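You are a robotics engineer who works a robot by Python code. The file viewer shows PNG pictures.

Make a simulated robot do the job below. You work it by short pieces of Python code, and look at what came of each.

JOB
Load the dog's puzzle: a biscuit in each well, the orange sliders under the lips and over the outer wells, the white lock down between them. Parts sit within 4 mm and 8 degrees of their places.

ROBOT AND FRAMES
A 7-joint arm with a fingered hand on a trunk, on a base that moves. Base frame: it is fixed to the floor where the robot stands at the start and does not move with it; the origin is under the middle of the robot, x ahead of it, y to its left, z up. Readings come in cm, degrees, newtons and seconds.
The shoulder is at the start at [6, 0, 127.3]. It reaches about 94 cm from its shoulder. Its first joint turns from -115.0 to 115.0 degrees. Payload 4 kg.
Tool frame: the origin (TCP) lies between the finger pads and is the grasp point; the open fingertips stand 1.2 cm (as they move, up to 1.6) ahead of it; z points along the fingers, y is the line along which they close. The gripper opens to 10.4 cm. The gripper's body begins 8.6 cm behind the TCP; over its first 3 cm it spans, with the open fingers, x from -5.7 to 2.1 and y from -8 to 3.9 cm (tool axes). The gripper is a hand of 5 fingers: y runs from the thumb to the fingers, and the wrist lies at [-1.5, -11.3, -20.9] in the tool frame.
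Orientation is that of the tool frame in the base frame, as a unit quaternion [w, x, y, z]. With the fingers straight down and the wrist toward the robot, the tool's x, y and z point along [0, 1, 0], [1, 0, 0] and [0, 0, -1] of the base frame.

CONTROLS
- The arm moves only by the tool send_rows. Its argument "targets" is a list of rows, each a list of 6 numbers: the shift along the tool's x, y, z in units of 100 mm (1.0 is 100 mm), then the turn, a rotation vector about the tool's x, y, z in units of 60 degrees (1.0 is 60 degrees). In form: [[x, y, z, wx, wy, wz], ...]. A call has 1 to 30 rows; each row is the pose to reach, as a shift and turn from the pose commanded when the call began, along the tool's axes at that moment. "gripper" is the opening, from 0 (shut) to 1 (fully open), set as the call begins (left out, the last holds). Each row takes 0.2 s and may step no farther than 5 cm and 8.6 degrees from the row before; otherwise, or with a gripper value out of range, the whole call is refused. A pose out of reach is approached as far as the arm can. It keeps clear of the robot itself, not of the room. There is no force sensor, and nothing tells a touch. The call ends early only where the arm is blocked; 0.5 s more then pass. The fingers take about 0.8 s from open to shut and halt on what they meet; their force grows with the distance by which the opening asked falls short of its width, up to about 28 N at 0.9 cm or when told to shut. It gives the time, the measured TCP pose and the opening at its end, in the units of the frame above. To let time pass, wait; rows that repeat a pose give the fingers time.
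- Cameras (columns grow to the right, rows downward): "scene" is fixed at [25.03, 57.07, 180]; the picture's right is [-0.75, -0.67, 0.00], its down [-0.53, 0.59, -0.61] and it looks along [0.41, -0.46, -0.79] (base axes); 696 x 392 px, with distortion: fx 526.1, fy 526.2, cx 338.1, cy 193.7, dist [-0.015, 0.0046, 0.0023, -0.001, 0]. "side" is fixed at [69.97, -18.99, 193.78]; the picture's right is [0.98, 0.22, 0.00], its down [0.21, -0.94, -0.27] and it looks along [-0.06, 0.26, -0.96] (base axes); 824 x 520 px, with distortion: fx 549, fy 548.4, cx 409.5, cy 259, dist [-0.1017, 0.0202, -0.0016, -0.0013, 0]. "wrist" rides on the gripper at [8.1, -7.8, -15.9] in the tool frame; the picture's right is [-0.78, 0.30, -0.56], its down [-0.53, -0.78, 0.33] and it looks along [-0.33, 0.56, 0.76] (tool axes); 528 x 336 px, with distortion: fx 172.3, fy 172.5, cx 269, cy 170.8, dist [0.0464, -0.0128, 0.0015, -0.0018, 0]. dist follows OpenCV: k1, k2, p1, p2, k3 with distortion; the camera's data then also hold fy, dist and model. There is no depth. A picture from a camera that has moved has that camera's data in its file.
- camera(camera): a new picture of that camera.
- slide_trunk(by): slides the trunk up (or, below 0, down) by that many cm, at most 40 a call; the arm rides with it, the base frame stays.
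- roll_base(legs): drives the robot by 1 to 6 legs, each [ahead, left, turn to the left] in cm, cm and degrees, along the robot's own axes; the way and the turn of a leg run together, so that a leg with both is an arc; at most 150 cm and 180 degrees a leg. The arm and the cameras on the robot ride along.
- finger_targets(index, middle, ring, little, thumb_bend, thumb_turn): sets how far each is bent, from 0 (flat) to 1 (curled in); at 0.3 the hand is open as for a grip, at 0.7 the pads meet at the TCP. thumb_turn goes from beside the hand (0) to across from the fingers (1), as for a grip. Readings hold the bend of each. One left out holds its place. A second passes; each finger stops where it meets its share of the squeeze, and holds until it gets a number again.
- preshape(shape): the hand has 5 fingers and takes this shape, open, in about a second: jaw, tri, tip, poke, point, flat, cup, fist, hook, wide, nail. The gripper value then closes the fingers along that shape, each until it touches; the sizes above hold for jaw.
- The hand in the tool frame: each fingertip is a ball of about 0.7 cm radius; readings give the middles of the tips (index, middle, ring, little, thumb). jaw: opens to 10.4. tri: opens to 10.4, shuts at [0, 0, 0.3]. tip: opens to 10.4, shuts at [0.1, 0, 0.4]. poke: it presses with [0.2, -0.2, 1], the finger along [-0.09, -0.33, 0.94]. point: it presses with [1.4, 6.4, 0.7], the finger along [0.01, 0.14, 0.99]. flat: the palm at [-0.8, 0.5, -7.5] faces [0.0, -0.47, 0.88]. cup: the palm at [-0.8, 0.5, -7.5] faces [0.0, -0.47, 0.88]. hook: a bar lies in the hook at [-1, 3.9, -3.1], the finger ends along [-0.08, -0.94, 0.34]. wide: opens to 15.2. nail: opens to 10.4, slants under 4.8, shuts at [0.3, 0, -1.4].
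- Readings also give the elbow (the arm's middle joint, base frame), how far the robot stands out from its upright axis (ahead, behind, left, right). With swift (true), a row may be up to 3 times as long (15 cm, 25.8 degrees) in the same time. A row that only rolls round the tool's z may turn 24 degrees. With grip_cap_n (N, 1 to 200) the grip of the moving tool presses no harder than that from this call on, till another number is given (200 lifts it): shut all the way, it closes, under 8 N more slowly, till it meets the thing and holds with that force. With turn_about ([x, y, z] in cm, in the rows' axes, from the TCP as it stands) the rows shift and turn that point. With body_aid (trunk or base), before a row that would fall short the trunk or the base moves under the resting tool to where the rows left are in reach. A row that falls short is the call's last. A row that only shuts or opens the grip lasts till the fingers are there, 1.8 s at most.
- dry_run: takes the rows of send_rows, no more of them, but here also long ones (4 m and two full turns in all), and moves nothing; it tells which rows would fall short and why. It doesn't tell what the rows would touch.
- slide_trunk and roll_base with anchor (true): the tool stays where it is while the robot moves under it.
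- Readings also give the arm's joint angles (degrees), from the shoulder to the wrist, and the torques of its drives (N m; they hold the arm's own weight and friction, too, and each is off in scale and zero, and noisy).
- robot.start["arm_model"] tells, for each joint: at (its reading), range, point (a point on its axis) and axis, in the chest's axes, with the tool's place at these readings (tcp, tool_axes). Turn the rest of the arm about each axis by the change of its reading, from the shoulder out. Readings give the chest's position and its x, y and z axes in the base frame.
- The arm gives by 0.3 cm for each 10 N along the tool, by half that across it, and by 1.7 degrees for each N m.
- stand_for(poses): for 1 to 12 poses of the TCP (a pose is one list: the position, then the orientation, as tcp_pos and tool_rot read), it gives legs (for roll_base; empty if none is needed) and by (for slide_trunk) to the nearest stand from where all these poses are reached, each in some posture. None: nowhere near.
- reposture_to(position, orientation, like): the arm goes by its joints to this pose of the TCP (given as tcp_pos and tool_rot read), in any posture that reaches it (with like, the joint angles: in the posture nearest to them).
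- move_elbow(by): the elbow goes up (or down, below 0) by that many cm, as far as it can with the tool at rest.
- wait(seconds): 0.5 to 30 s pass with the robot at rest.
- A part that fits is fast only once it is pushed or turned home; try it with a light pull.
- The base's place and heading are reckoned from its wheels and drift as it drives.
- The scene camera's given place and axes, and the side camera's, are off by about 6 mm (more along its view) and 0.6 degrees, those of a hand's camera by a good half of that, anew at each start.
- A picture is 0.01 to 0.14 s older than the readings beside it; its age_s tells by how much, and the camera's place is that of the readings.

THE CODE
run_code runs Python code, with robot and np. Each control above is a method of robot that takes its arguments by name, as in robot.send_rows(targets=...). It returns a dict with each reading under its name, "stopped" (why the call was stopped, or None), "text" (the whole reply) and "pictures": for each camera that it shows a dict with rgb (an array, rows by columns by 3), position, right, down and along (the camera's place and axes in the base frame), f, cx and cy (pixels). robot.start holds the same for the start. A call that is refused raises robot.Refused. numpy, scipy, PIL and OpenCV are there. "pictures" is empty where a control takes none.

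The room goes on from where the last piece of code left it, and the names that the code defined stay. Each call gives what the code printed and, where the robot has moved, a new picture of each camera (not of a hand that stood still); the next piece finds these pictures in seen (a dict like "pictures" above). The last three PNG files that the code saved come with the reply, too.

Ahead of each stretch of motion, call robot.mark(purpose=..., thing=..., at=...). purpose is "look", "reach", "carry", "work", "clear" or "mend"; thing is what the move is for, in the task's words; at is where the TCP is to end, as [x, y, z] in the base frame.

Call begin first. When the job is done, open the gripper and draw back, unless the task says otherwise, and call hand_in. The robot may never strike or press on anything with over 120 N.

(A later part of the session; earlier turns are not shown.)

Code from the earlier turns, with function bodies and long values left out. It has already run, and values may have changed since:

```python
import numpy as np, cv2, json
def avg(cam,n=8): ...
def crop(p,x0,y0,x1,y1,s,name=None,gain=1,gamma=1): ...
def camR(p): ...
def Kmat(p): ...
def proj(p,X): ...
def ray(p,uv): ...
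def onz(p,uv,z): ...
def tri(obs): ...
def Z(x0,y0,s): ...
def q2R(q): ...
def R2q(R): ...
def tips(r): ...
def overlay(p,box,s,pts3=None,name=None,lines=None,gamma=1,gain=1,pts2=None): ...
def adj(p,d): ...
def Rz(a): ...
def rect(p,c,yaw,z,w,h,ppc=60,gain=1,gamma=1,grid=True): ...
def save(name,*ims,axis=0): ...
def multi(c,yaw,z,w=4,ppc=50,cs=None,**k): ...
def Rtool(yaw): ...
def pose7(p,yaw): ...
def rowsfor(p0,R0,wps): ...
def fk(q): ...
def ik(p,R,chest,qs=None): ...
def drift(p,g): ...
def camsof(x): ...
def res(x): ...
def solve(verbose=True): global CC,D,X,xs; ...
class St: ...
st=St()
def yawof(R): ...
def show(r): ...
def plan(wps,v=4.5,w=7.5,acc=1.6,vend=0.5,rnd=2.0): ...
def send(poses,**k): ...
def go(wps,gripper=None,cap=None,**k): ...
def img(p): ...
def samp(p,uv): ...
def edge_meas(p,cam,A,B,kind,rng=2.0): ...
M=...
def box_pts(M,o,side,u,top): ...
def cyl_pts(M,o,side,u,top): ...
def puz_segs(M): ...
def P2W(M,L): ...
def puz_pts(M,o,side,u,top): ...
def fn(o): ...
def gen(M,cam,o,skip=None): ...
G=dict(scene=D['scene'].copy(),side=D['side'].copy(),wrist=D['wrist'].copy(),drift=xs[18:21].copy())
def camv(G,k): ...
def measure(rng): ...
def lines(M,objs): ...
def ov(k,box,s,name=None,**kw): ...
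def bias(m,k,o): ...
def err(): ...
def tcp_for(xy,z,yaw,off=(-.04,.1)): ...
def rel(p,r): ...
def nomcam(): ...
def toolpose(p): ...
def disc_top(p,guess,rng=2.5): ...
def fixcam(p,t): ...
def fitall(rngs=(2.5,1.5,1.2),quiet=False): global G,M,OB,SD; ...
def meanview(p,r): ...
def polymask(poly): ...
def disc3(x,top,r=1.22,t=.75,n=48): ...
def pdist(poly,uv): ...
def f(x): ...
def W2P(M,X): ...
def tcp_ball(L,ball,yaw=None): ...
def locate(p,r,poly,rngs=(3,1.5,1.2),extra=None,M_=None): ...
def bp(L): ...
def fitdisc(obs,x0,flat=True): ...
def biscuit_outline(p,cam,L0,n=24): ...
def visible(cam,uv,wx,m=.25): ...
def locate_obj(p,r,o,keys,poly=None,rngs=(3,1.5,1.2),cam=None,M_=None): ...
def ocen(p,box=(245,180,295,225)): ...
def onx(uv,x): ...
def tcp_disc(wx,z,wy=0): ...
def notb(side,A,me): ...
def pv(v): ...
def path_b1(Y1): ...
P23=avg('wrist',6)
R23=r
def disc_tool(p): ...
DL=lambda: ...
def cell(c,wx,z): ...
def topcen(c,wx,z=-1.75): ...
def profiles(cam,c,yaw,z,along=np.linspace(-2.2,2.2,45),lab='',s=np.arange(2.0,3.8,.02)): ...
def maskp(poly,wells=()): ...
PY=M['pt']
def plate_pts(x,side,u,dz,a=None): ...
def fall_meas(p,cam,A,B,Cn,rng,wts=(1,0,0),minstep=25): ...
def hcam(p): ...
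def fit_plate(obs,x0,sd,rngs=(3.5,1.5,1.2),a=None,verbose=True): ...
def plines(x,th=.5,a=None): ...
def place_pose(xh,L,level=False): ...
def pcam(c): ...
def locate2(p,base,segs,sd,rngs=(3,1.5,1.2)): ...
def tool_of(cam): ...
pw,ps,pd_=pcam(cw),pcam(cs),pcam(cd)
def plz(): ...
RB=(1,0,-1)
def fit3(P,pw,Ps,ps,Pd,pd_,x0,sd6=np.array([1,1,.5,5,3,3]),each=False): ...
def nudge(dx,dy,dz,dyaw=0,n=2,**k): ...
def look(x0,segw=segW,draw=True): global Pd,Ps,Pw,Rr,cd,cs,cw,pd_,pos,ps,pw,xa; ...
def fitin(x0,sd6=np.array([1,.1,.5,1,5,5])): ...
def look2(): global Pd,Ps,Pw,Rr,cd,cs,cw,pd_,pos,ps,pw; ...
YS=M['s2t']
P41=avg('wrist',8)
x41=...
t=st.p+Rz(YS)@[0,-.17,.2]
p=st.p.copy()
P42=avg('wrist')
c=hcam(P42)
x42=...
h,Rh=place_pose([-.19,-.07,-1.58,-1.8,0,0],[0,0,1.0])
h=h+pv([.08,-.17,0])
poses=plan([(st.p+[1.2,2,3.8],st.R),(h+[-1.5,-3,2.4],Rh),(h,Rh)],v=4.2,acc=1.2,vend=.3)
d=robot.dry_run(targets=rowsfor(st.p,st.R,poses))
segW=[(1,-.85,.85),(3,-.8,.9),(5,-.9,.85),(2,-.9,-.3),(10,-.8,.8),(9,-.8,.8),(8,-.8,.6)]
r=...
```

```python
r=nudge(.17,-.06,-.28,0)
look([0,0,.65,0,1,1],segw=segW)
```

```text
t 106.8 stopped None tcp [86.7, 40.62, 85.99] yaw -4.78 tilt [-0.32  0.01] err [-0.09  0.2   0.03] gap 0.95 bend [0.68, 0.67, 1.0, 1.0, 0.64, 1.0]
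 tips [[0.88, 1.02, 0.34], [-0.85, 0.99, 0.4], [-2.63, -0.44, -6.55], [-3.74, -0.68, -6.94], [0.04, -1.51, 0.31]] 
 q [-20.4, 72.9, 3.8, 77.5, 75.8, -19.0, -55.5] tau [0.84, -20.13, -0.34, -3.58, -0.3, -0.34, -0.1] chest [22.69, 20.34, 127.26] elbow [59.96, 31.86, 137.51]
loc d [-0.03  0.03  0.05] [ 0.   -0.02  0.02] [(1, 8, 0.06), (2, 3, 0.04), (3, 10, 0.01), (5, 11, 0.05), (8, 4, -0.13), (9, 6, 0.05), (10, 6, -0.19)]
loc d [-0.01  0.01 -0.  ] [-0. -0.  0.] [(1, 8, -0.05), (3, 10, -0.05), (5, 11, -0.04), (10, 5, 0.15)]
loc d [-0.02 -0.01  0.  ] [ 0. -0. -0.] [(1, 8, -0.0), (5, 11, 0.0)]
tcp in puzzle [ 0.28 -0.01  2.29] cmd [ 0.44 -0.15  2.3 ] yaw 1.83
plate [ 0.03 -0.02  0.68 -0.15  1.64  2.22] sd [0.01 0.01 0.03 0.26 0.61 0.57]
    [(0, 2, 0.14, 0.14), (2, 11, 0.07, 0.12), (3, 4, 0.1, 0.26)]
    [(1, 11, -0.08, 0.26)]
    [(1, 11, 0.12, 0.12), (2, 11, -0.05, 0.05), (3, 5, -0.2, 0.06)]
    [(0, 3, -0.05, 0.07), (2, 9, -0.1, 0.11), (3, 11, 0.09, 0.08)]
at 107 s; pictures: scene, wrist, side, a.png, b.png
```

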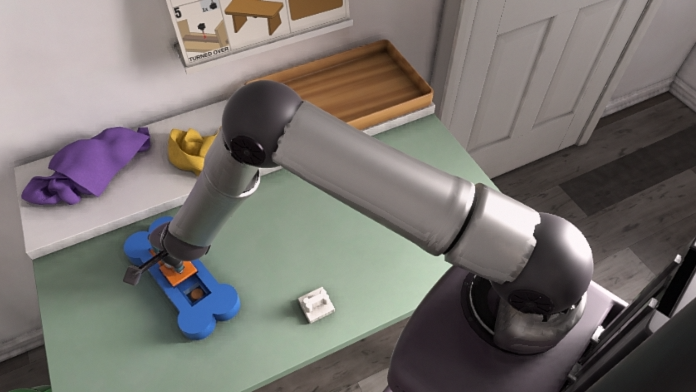

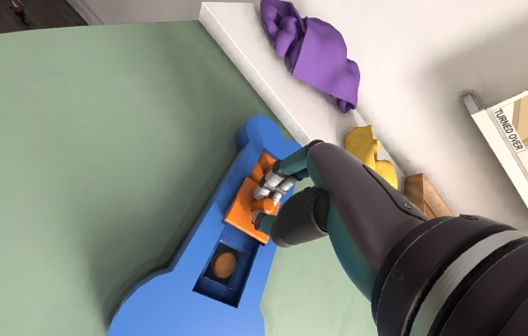

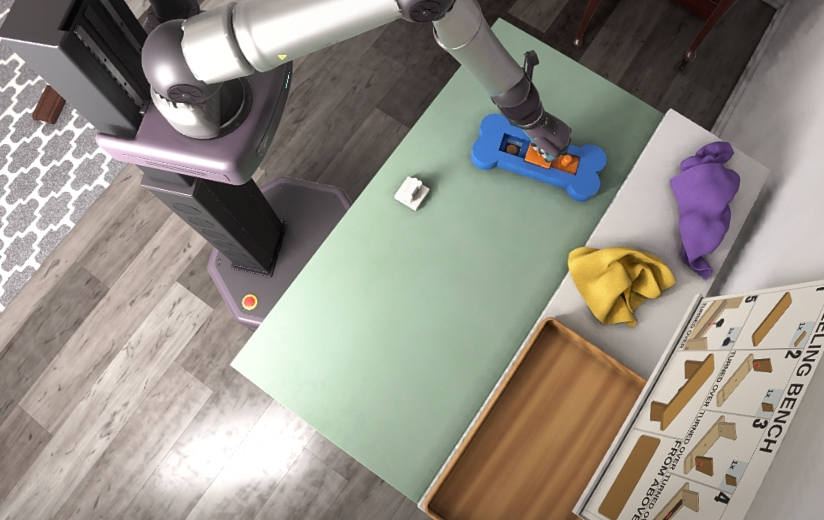

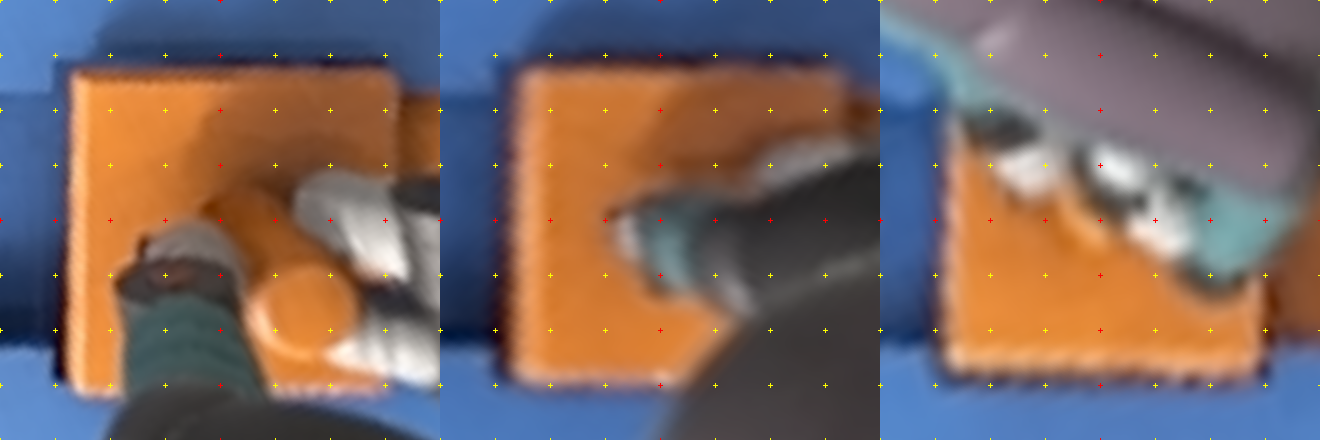

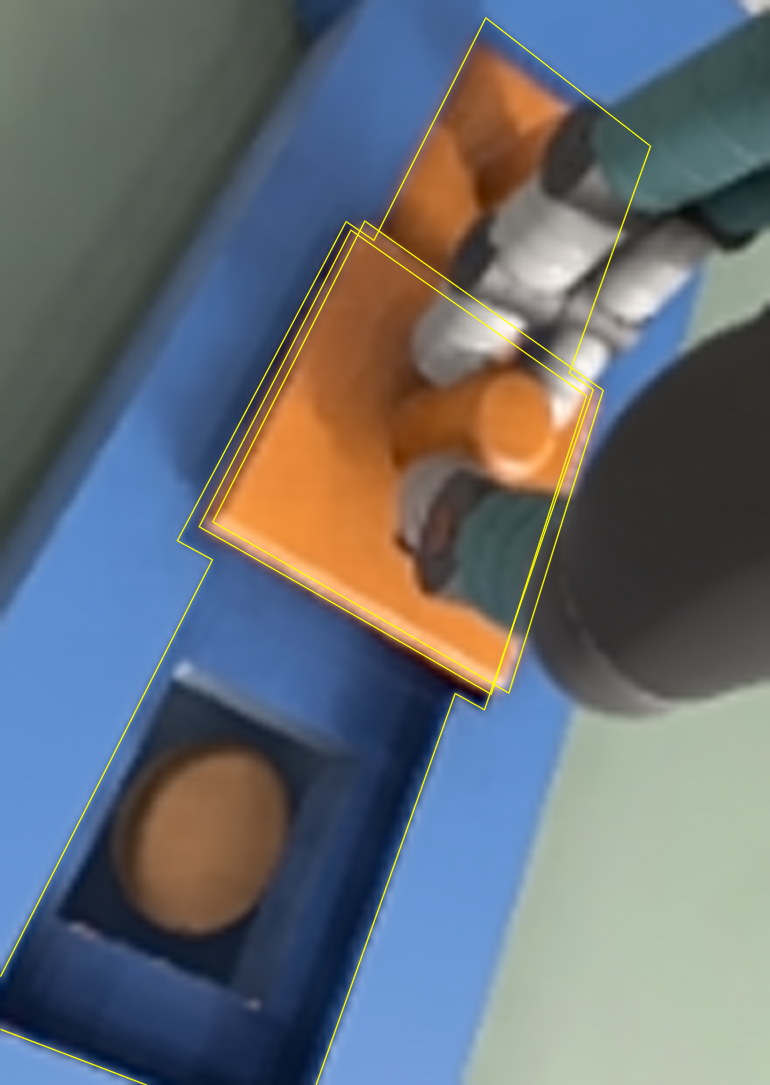

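```python
r=nudge(0,.03,-.62,0,n=3)
look([0,0,.08,0,1,1],segw=segW)
```

```text
t 107.8 stopped None tcp [86.57, 40.64, 85.55] yaw -4.78 tilt [-0.32  0.01] err [-0.22  0.19  0.21] gap 0.95 bend [0.68, 0.68, 1.0, 1.0, 0.65, 1.0]
 tips [[0.87, 0.96, 0.36], [-0.87, 0.99, 0.4], [-2.63, -0.44, -6.55], [-3.74, -0.68, -6.94], [0.08, -1.6, 0.34]] 
 q [-20.3, 73.7, 3.8, 77.0, 74.7, -19.1, -54.4] tau [1.07, -19.31, -0.45, -2.95, -0.28, -0.45, -0.21] chest [22.68, 20.35, 127.26] elbow [59.91, 31.96, 137.06]
loc d [-0.03  0.01  0.13] [ 0.   -0.    0.02] [(1, 8, 0.08), (2, 3, -0.02), (3, 10, -0.03), (5, 11, 0.04), (8, 4, -0.1), (9, 6, 0.14), (10, 6, -0.2)]
loc d [-0.01  0.01 -0.  ] [-0. -0.  0.] [(1, 8, -0.08), (3, 10, -0.04), (5, 11, -0.04), (10, 5, 0.29)]
loc d [-0.02 -0.    0.  ] [ 0. -0. -0.] [(1, 8, -0.0), (5, 11, -0.0)]
tcp in puzzle [ 0.25 -0.02  1.73] cmd [ 0.44 -0.12  1.68] yaw 1.87
plate [ 0.   -0.06  0.27 -0.76  0.1   0.44] sd [0.01 0.01 0.03 0.29 0.73 0.71]
    [(0, 2, 0.1, 0.19), (2, 11, 0.13, 0.24), (3, 2, 0.22, 0.11)]
    [(1, 11, -0.07, 0.15)]
    [(1, 11, 0.34, 0.09), (2, 11, -0.18, 0.27), (3, 5, -0.04, 0.14)]
    [(0, 3, 0.0, 0.12), (2, 9, -0.03, 0.13), (3, 11, 0.21, 0.14)]
at 108 s; pictures: scene, wrist, side, a.png, b.png
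```

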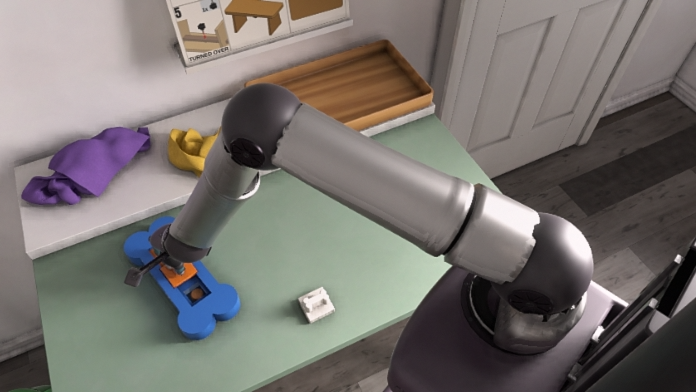

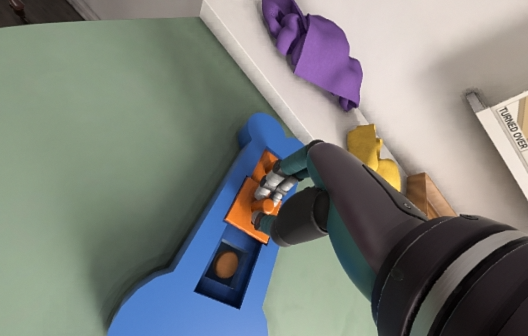

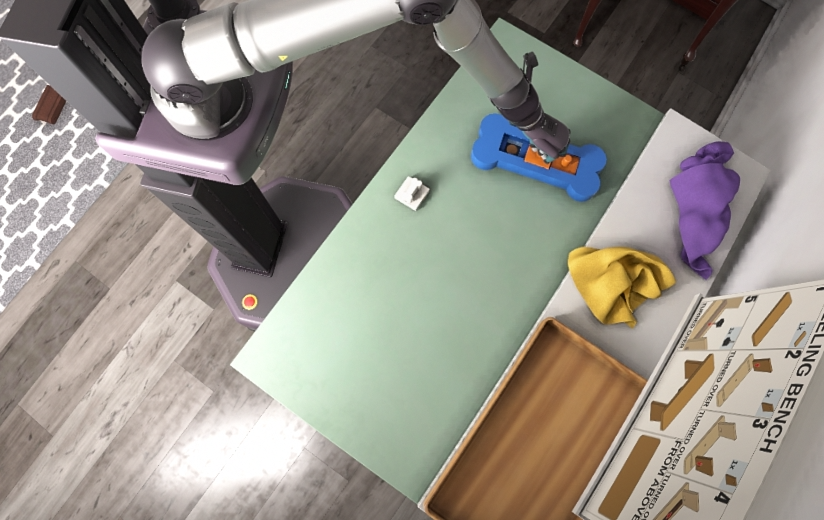

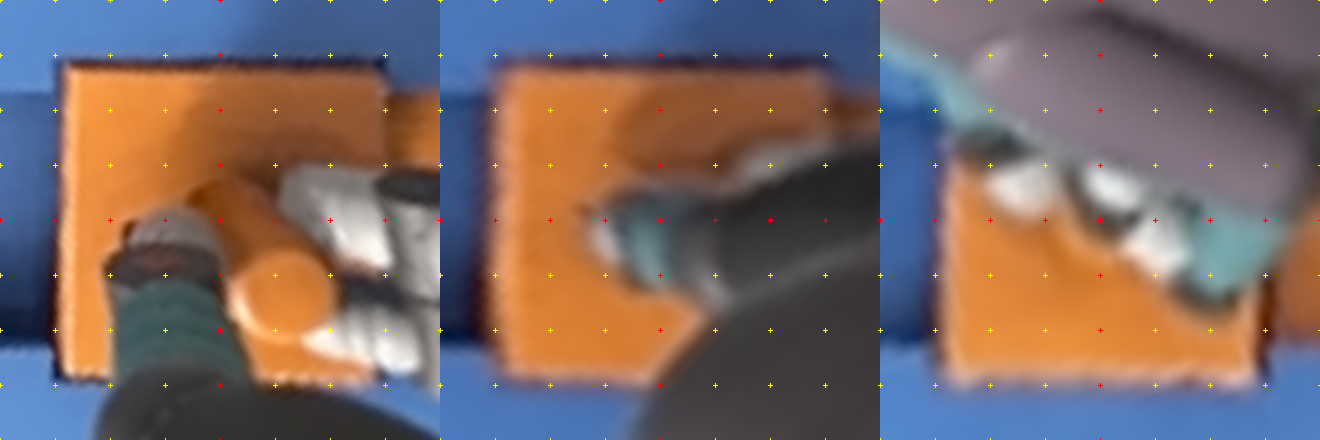

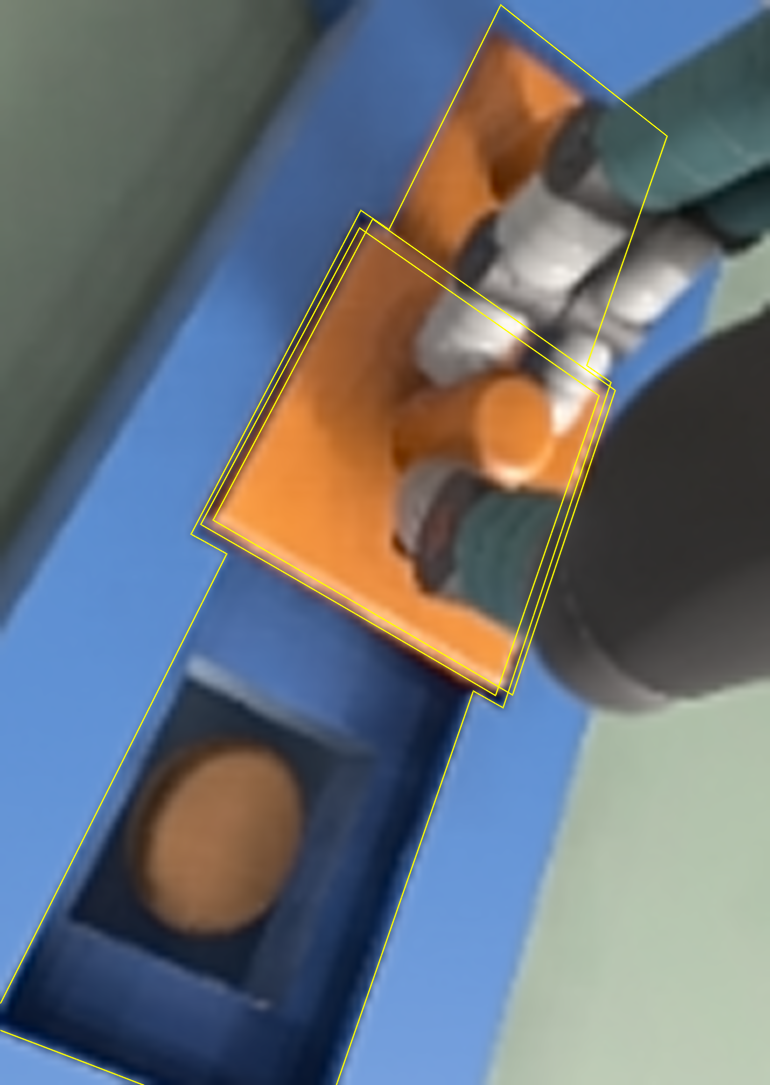

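```python
p=st.p.copy(); Rn=Rz(.5)@st.R
r=send([(p+pv(v),Rn) for v in([-.03,.12,0],[-.03,.13,-.1],[-.03,.12,-.3],[-.03,.11,-.5],[-.03,.1,-.72])])
look2()
xa=fitin([0,0,-.5,0,0,0])
overlay(pw,(215,165,300,255),11,None,'b.png',lines=plines([0,0,-.5,0,0,0])[::2],pts2=pw['_me'],gamma=.6);
```

```text
t 109.0 stopped None tcp [86.56, 40.71, 84.85] yaw -4.30 tilt [-0.41 -0.07] err [-0.22  0.15  0.23] gap 0.95 bend [0.69, 0.68, 1.0, 1.0, 0.65, 1.0]
 tips [[0.87, 0.96, 0.36], [-0.87, 0.99, 0.4], [-2.63, -0.44, -6.55], [-3.74, -0.68, -6.94], [0.08, -1.6, 0.34]] 
 q [-20.3, 74.7, 3.8, 76.3, 73.5, -18.9, -53.6] tau [1.13, -19.05, -0.02, -2.84, -0.3, -0.08, -0.08] chest [22.65, 20.33, 127.27] elbow [60.07, 31.98, 136.44]
loc d [-0.    0.03  0.04] [-0.01  0.03  0.02] [(1, 8, 0.02), (2, 3, 0.02), (3, 10, -0.05), (5, 11, 0.04), (8, 4, -0.05), (9, 6, 0.17), (10, 6, -0.05)]
loc d [-0.01  0.01 -0.  ] [-0. -0.  0.] [(1, 8, -0.06), (3, 10, -0.04), (5, 11, -0.03), (10, 4, 0.19)]
loc d [-0.01 -0.    0.  ] [ 0. -0. -0.] [(1, 8, -0.0), (5, 11, -0.0)]
tcp in puzzle [0.23 0.06 1.08] cmd [ 0.41 -0.02  0.96] yaw 2.36
plate [ 0.01  0.11 -0.43 -1.03 -1.99  0.03] sd [0.02 0.04 0.06 0.48 1.14 0.78]
    [(0, 2, 0.16, 0.26), (2, 10, 0.13, 0.22), (3, 4, 0.04, 0.17)]
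    [(0, 2, 0.02, 0.13), (2, 8, 0.04, 0.29), (3, 3, -0.06, 0.12)]
    [(0, 2, 0.12, 0.04), (2, 7, -0.22, 0.12)]
at 109 s; pictures: scene, wrist, side, a.png, b.png
```

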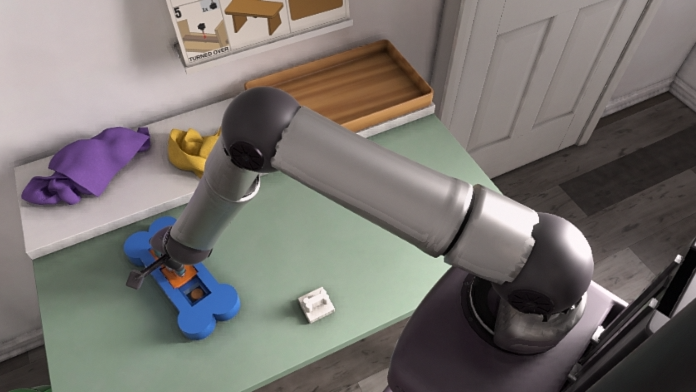

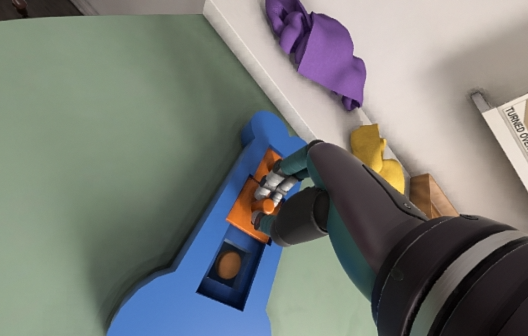

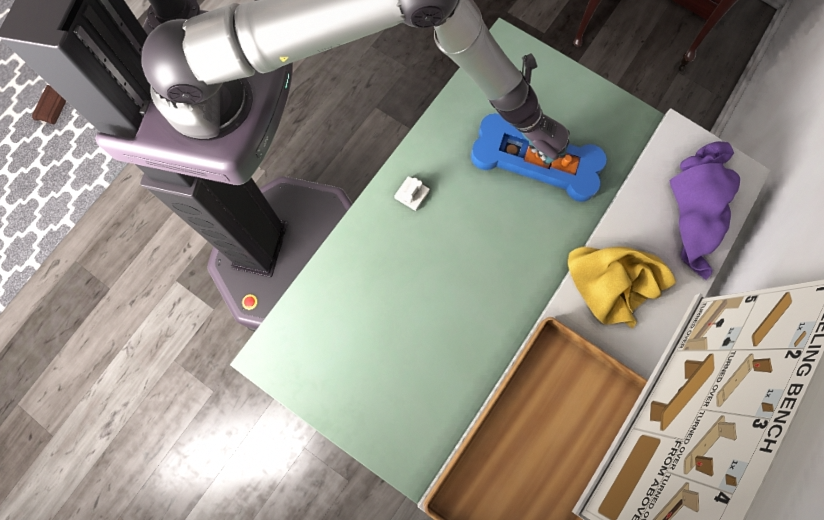

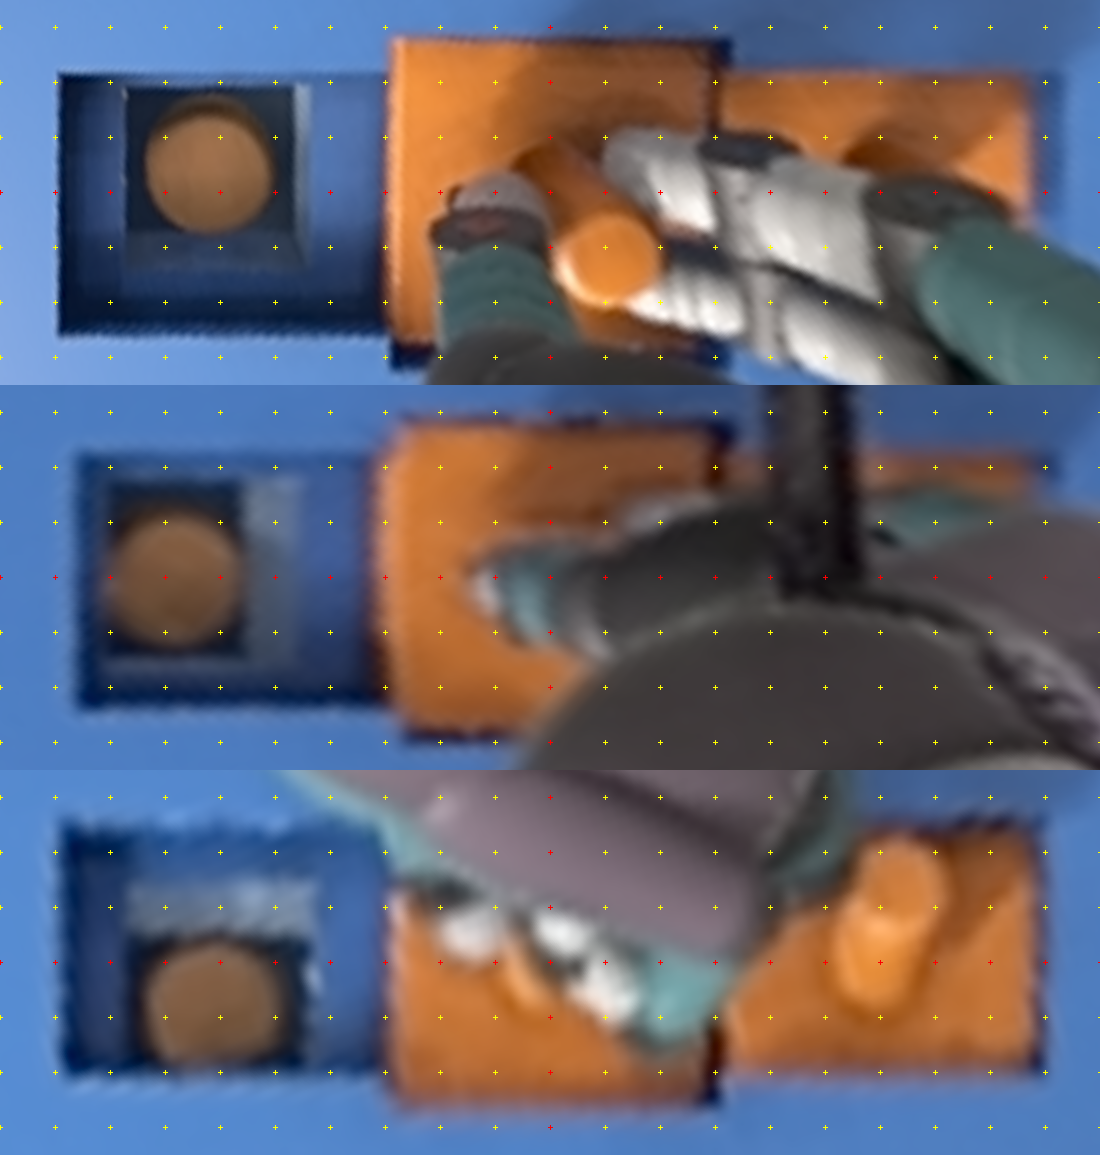

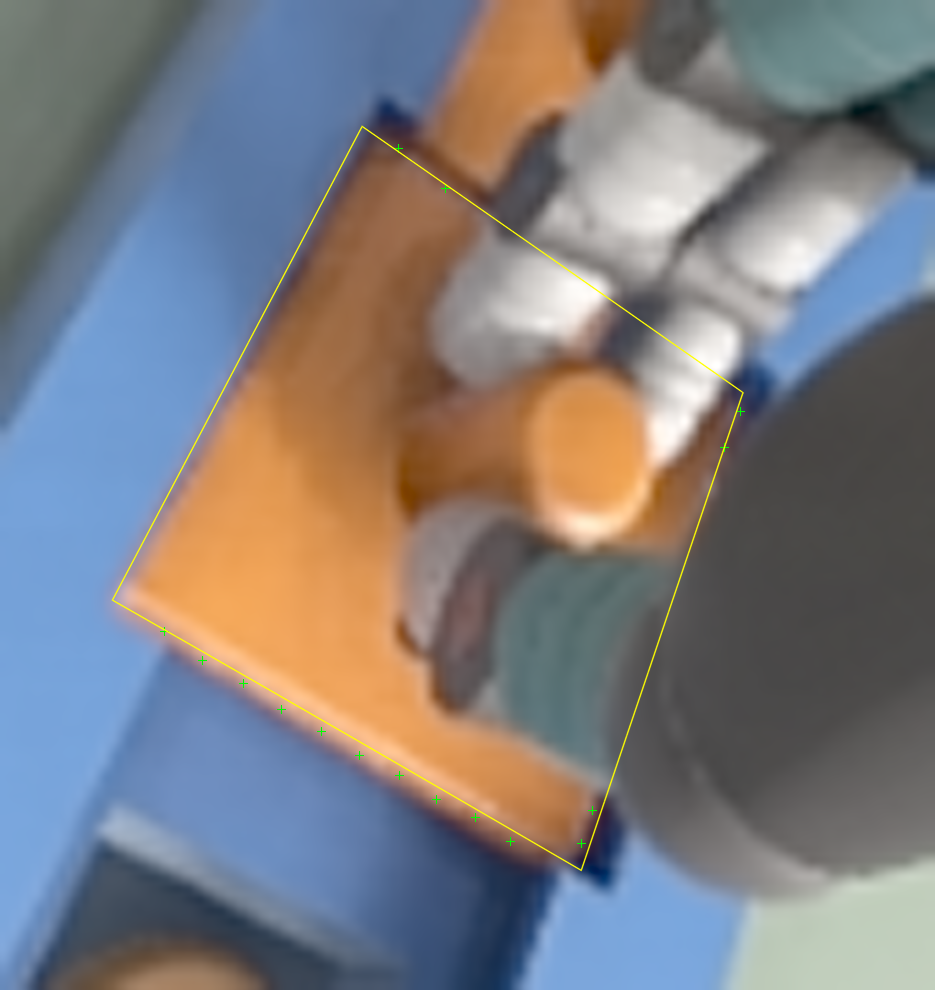

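```python
robot.mark(purpose='work',thing='second orange slider under the lips, over the near well',at=[float(v) for v in st.p+pv([-6,0,0])])
p=st.p.copy(); Rn=Rz(.3)@st.R
r=send([(p+pv([-d,-.02,.02]),Rn) for d in(.2,.6,1.1,1.5)])
segW=[(1,-.85,.85),(3,-.3,.9),(5,-.9,.2),(2,-.9,-.3),(10,-.8,.8),(9,.1,.8),(6,-.9,-.5)]
segS=[(1,-.85,.85),(3,-.2,.9),(5,-.9,.3),(10,-.8,.8)]
look2()
```

```text
t 110.3 stopped None tcp [85.3, 40.81, 84.94] yaw -4.30 tilt [-0.41 -0.07] err [0.02 0.1  0.3 ] gap 0.76 bend [0.67, 0.67, 1.0, 1.0, 0.67, 1.0]
 tips [[0.83, 0.99, 0.41], [-0.87, 0.99, 0.4], [-2.63, -0.44, -6.55], [-3.74, -0.68, -6.94], [0.01, -1.49, 0.48]] 
 q [-20.3, 73.7, 4.8, 79.3, 68.7, -20.5, -48.8] tau [0.5, -19.29, 0.5, -1.72, -0.25, -0.07, -0.16] chest [22.66, 20.33, 127.26] elbow [59.88, 31.59, 137.21]
loc d [0.01 0.06 0.12] [ 0.01  0.   -0.  ] [(1, 8, -0.03), (2, 3, 0.01), (3, 7, 0.03), (5, 7, 0.08), (6, 2, -0.07), (9, 2, 0.23), (10, 5, 0.05)]
loc d [-0.01  0.02 -0.  ] [-0. -0. -0.] [(1, 8, -0.03), (3, 7, -0.06), (5, 7, -0.06), (10, 5, 0.07)]
loc d [-0.02 -0.    0.  ] [ 0. -0.  0.] [(1, 8, -0.0), (5, 11, -0.0)]
tcp in puzzle [-1.07 -0.02  1.11] cmd [-1.09 -0.04  0.98] yaw 2.37
at 110 s; pictures: scene, wrist, side, a.png
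```

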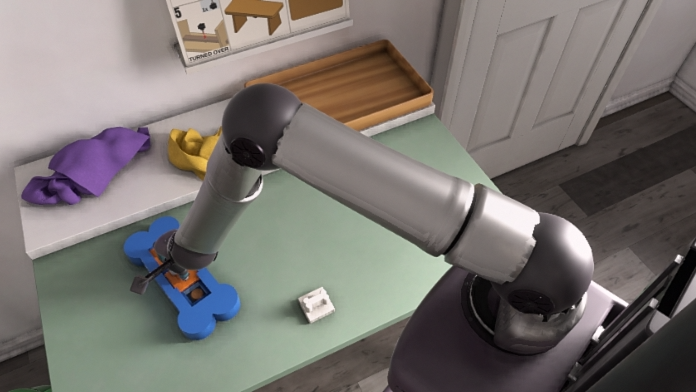

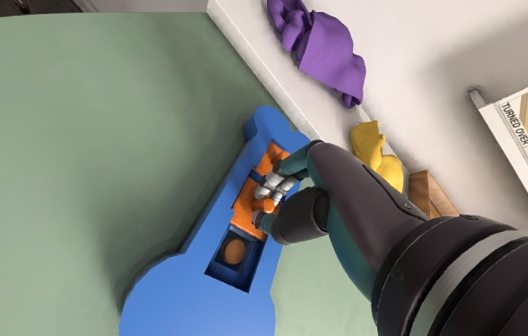

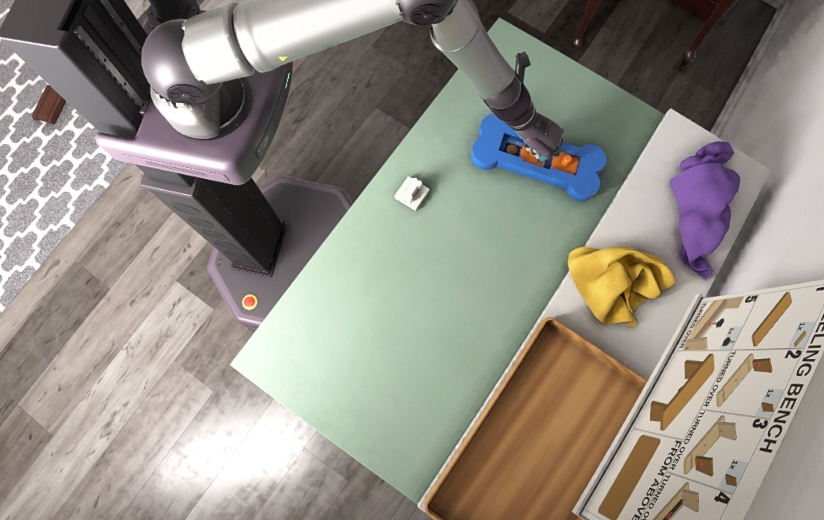

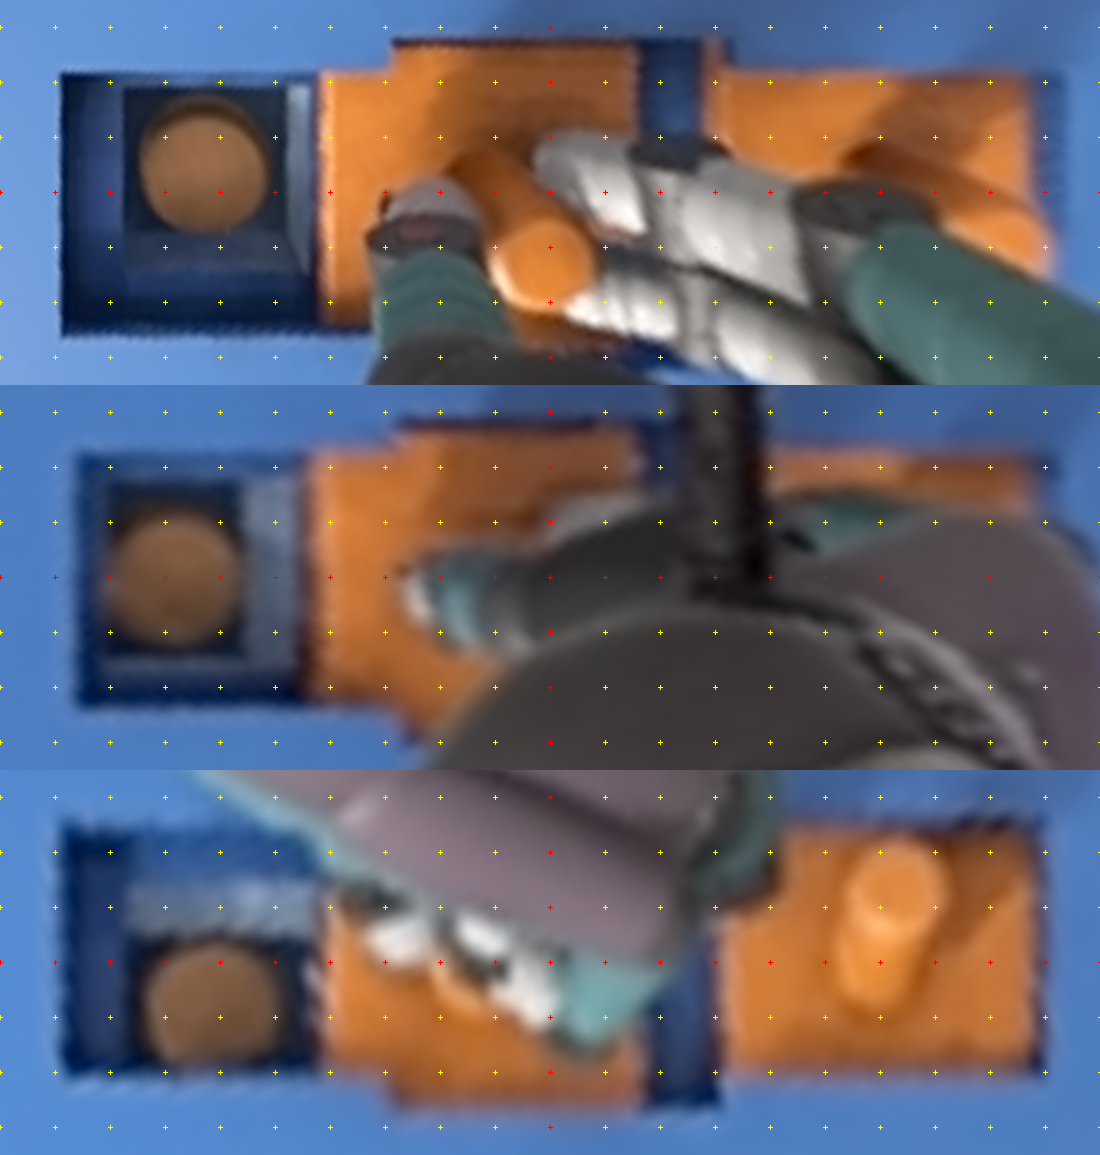

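```python
r=go([(st.p+pv([-4.77,.02,.03]),st.R)],v=1.0,vend=.2,acc=.6)
segW=[(1,-.85,0),(3,-.8,.9),(2,-.9,.9),(6,-.9,.9),(14,-.7,0),(13,-.7,.7),(12,0,.7)]
segS=[(1,-.85,.2),(2,-.8,.8),(6,-.8,.8)]
look2()
```

```text
t 111.8 stopped None tcp [80.45, 41.25, 84.87] yaw -4.46 tilt [-0.41 -0.07] err [-0.1  -0.03  0.2 ] gap 0.75 bend [0.67, 0.67, 1.0, 1.0, 0.67, 1.0]
 tips [[0.83, 0.99, 0.41], [-0.87, 0.99, 0.4], [-2.63, -0.44, -6.55], [-3.74, -0.68, -6.94], [0.01, -1.49, 0.48]] 
 q [-20.3, 71.3, 8.4, 88.5, 58.4, -26.8, -37.6] tau [0.16, -17.97, 0.9, -0.7, -0.27, -0.07, -0.17] chest [22.65, 20.33, 127.26] elbow [59.57, 31.74, 138.57]
loc d [ 0.   -0.05 -0.01] [0.01 0.03 0.03] [(1, 4, -0.01), (2, 11, 0.01), (3, 10, -0.03), (6, 9, -0.01), (12, 2, 0.05), (13, 5, 0.08), (14, 2, 0.12)]
loc d [-0.02  0.03 -0.  ] [-0.   -0.   -0.01] [(1, 5, -0.0), (2, 10, -0.04), (6, 5, 0.07)]
loc d [-0.02 -0.    0.  ] [ 0. -0. -0.] [(1, 6, -0.0), (5, 11, 0.01)]
tcp in puzzle [-5.94  0.02  1.17] cmd [-5.86 -0.02  1.01] yaw 2.27
at 112 s; pictures: scene, wrist, side, a.png
```

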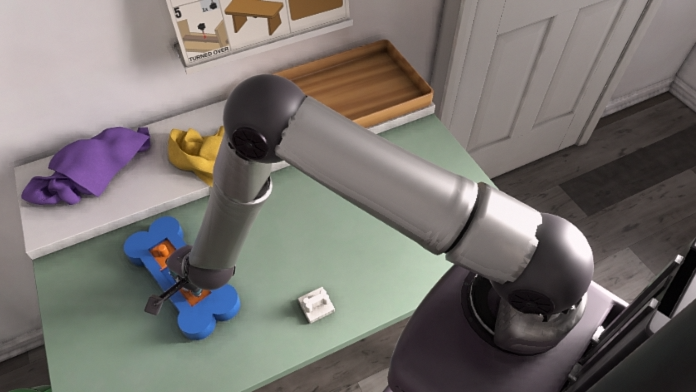

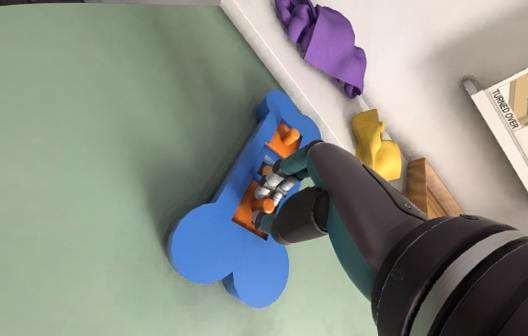

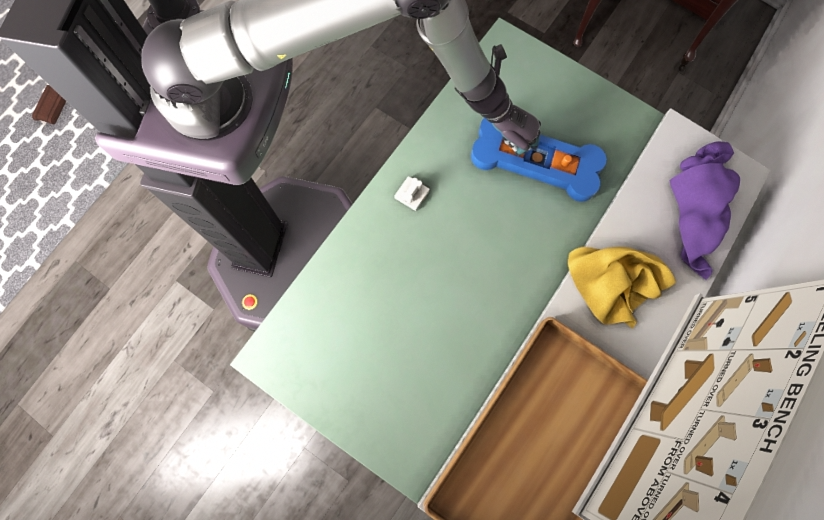

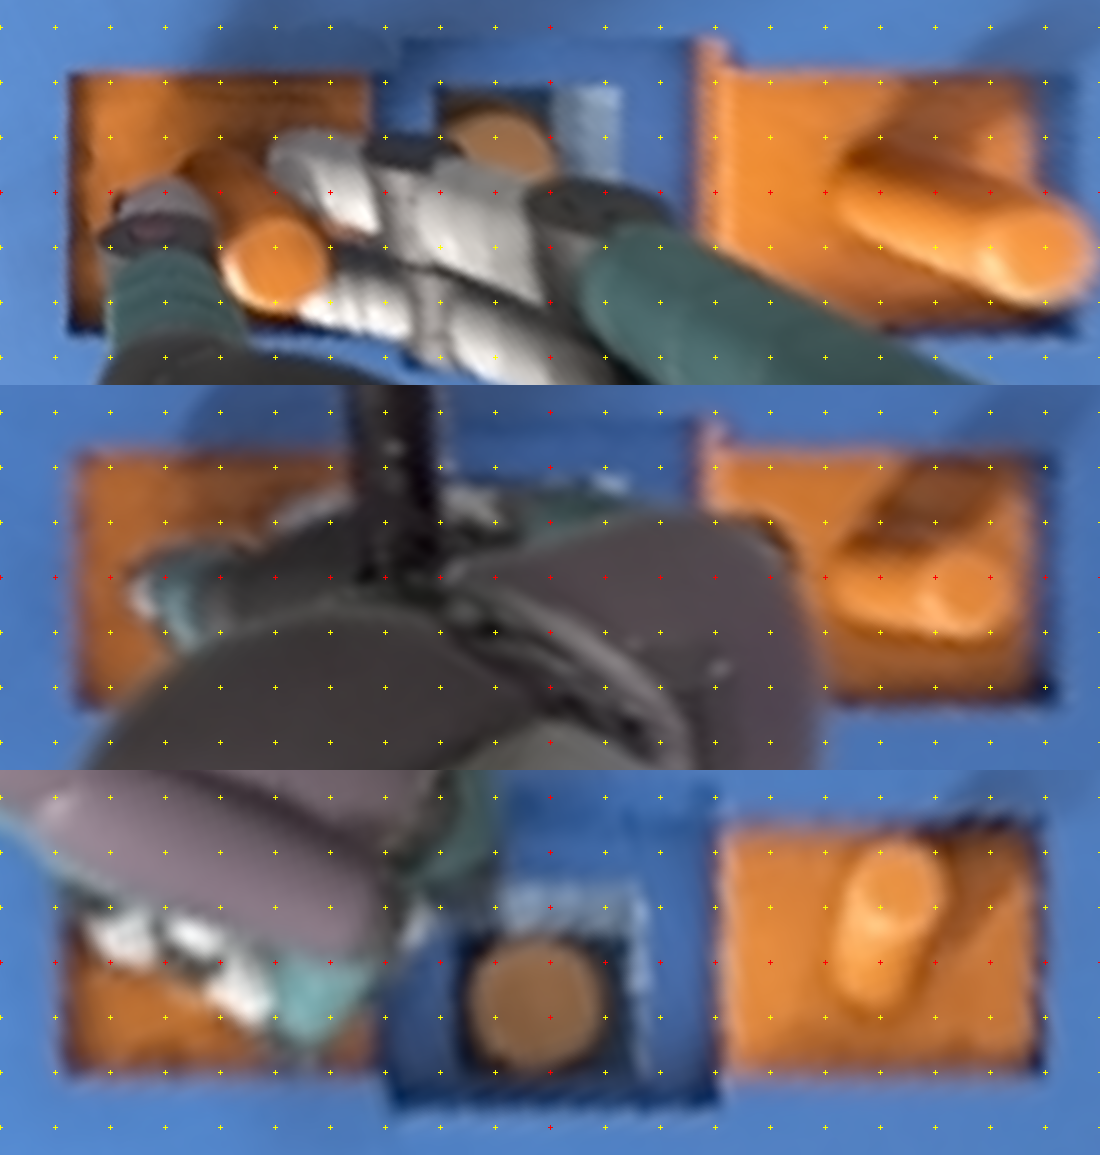

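```python
LK=np.array([M['lkx'],M['lky']]); YL=M['lkt']
p_rel=st.p+pv([-.03,0,.1]); sp=st.p; st.p=p_rel
poses=plan([(st.p+[0,0,4],st.R),(st.p+[-3,-2,5],st.R),([LK[0]+2.5,LK[1]+1.5,88.3],YL),([LK[0]+.15,LK[1]-.1,86.3],YL)],v=4.5,rnd=1.6)
st.p=sp
d=robot.dry_run(targets=rowsfor(st.p,st.R,poses+[(np.array([*LK,82.3]),Rtool(YL))])); print(len(poses),d['text'])
if d['text'].startswith('every row'):
    robot.mark(purpose='clear',thing='second orange slider',at=[float(v) for v in st.p+[0,0,3.5]])
    r=send([(p_rel,st.R)]*3,gripper=.25)
    robot.mark(purpose='reach',thing='white lock',at=[float(LK[0]),float(LK[1]),82.6])
    r=send(poses)
    P50=avg('wrist',12); R50=r; Ps=avg('scene'); Pd=avg('side')
    cs=fixcam(Ps,'scene'); cd=fixcam(Pd,'side')
    save('b.png',*[rect(c,P2W(M,[0,0,0]),PY,M['zt']+M['hp']-.48,10,3.5,60,gamma=.8) for c in(cs,cd)])
    crop(P50,200,160,300,260,10,'a.png',gamma=1.6)
```

```text
10 every row is in reach
fingertips at the last pose, as now bent (base frame): [[61.7, 26.8, 82.0], [61.1, 25.1, 82.0], [59.1, 24.1, 88.9], [58.7, 23.1, 89.4], [59.1, 26.9, 82.0]]
t 113.1 stopped None tcp [80.18, 41.36, 84.81] yaw -4.30 tilt [-0.41 -0.07] err [-0.34  0.07  0.04] gap 2.61 bend [0.6, 0.6, 0.96, 0.97, 0.6, 1.0]
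 tips [[0.94, 2.03, 0.29], [-0.86, 2.08, 0.44], [-2.46, -0.61, -5.54], [-3.58, -0.85, -6.29], [0.04, -2.15, 0.27]] 
 q [-20.3, 71.4, 8.4, 88.6, 58.3, -26.8, -37.6] tau [0.64, -19.78, 0.06, -2.25, -0.22, -0.5, -0.17] chest [22.66, 20.34, 127.26] elbow [59.44, 31.46, 138.25]
t 115.7 stopped None tcp [60.58, 26.09, 86.47] yaw -20.20 tilt [ 0.07 -0.09] err [-0.2  -0.    0.17] gap 2.61 bend [0.6, 0.6, 0.95, 0.96, 0.6, 1.0]
 tips [[0.94, 2.03, 0.29], [-0.86, 2.08, 0.44], [-2.49, -0.77, -5.56], [-3.63, -0.78, -6.23], [0.04, -2.15, 0.27]] 
 q [-6.8, 68.4, 12.5, 129.1, 34.0, -57.6, -0.7] tau [0.52, -13.38, -0.15, 2.46, -0.17, -0.73, -0.18] chest [22.71, 20.3, 127.26] elbow [60.77, 23.79, 140.2]
at 116 s; pictures: scene, wrist, side, b.png, a.png
```

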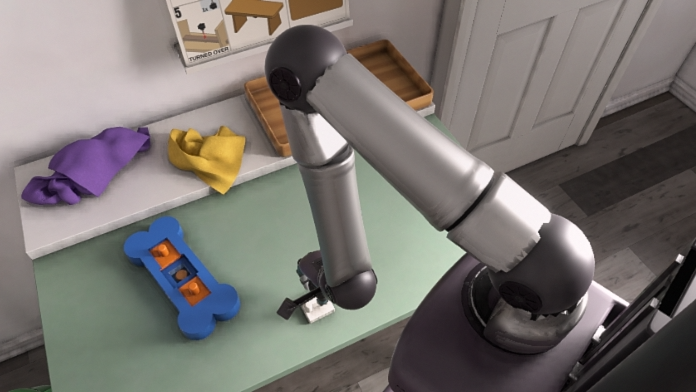

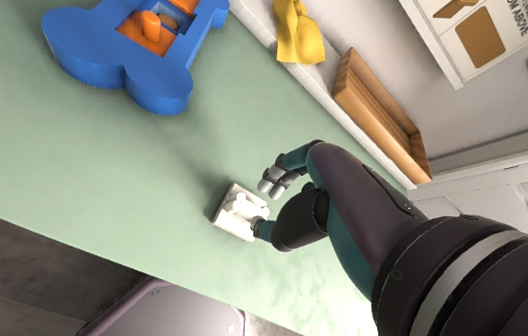

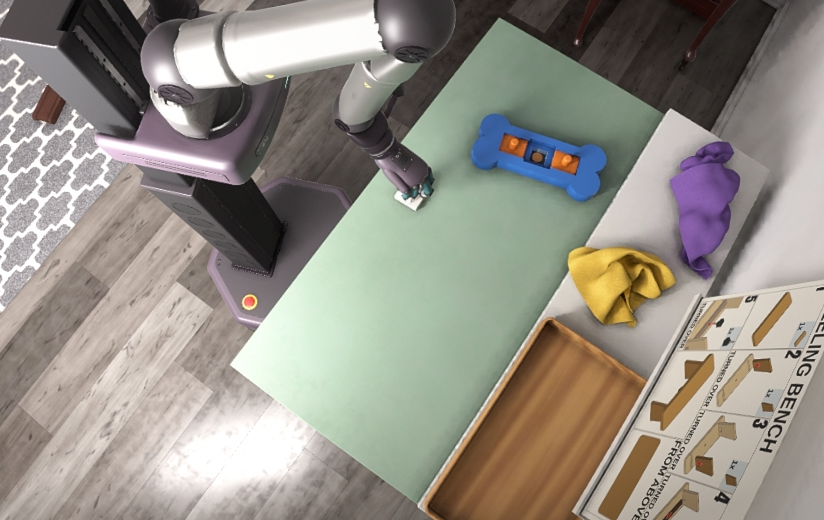

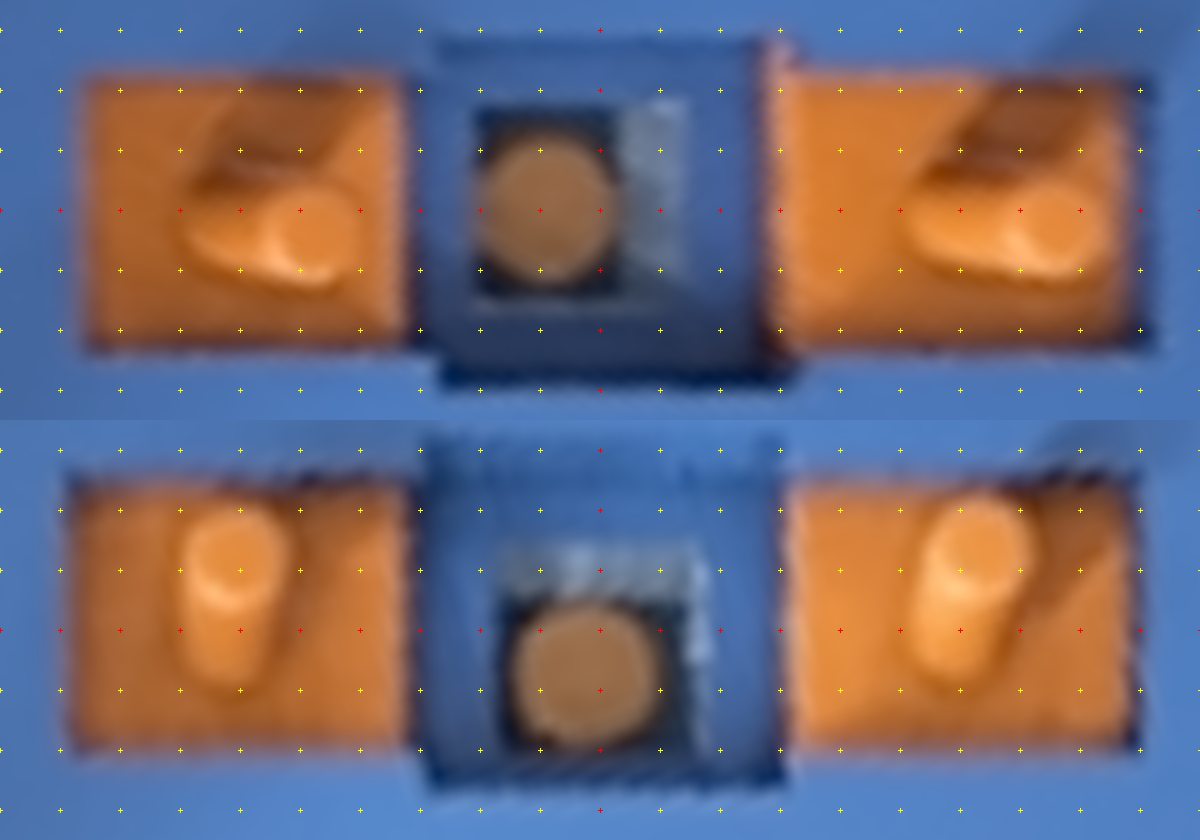

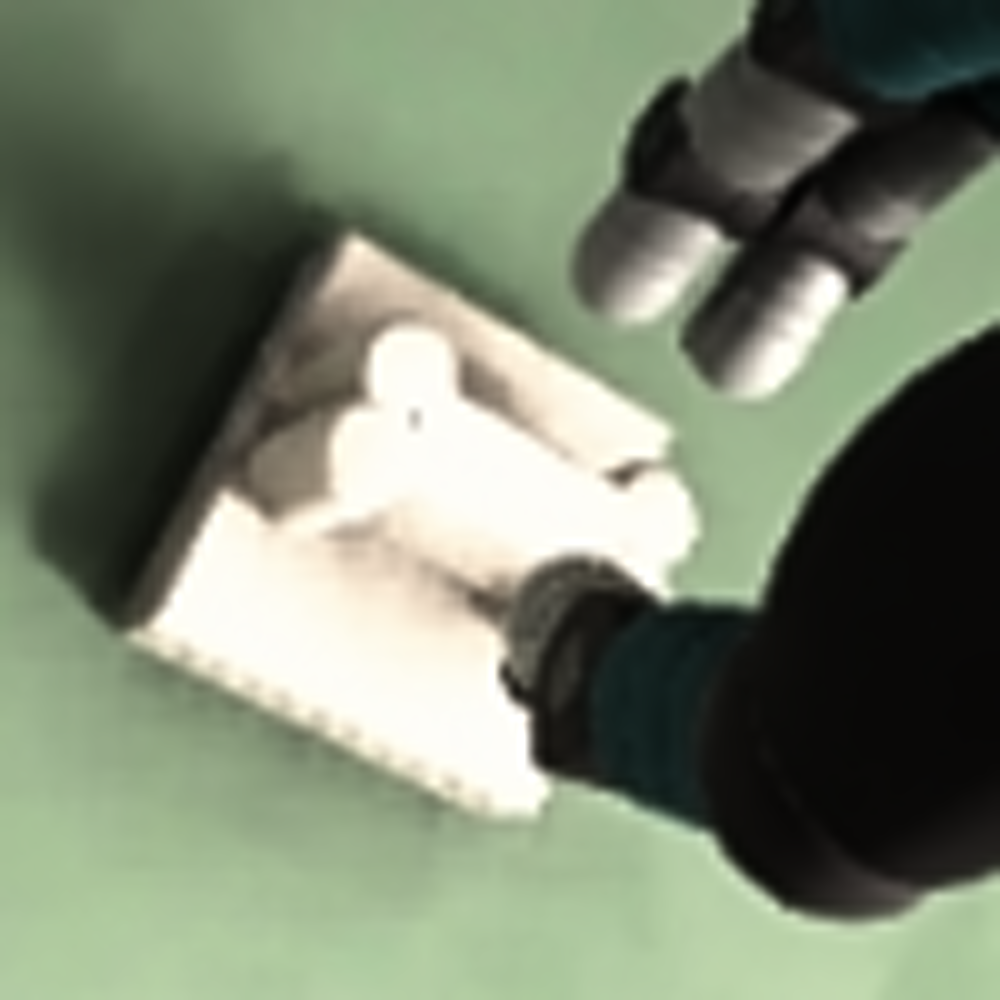

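```python
c50=adj(meanview(P50,R50),G['wrist']); c22=camv(G,'w22'); c23=adj(meanview(P23,R23),G['wrist'])
cs0=camv(G,'scene'); cd0=camv(G,'side'); c1=camv(G,'w1')
print(M['zt'],M['tl'],LK,YL)
for c in(c50,c22,c23,cs0,cd0,c1): print((c['position']-[*LK,81.3])@Rz(YL))
save('a.png',*[np.concatenate([rect(c,LK,YL,z,4,4,45,gamma=2.2) for c in(c50,c22,cs0,cd0)],1) for z in(81.3,83.4)])
save('b.png',*[profiles(c,LK,YL,81.3,al,n) for c,al,n in[(c50,np.r_[np.linspace(-2.5,-1.7,10),np.linspace(1.7,2.5,10)],'w50 '),(cs0,np.r_[np.linspace(-2.5,-1.7,10),np.linspace(1.9,2.5,10)],'scene '),(cd0,np.r_[np.linspace(-2.5,-1.9,10),np.linspace(1.7,2.5,10)],'side ')]])
```

```text
80.2949934976546 1.1397582613827313 [60.63 26.19] -20.289470090617588
[-7.75  7.79 21.24]
[-15.42 -19.21  17.21]
[-14.89 -19.07  14.05]
[-44.44  17.55  99.  ]
[ 24.23 -39.   112.27]
[  2.42 -21.84  42.07]
at 116 s; pictures: a.png, b.png
```

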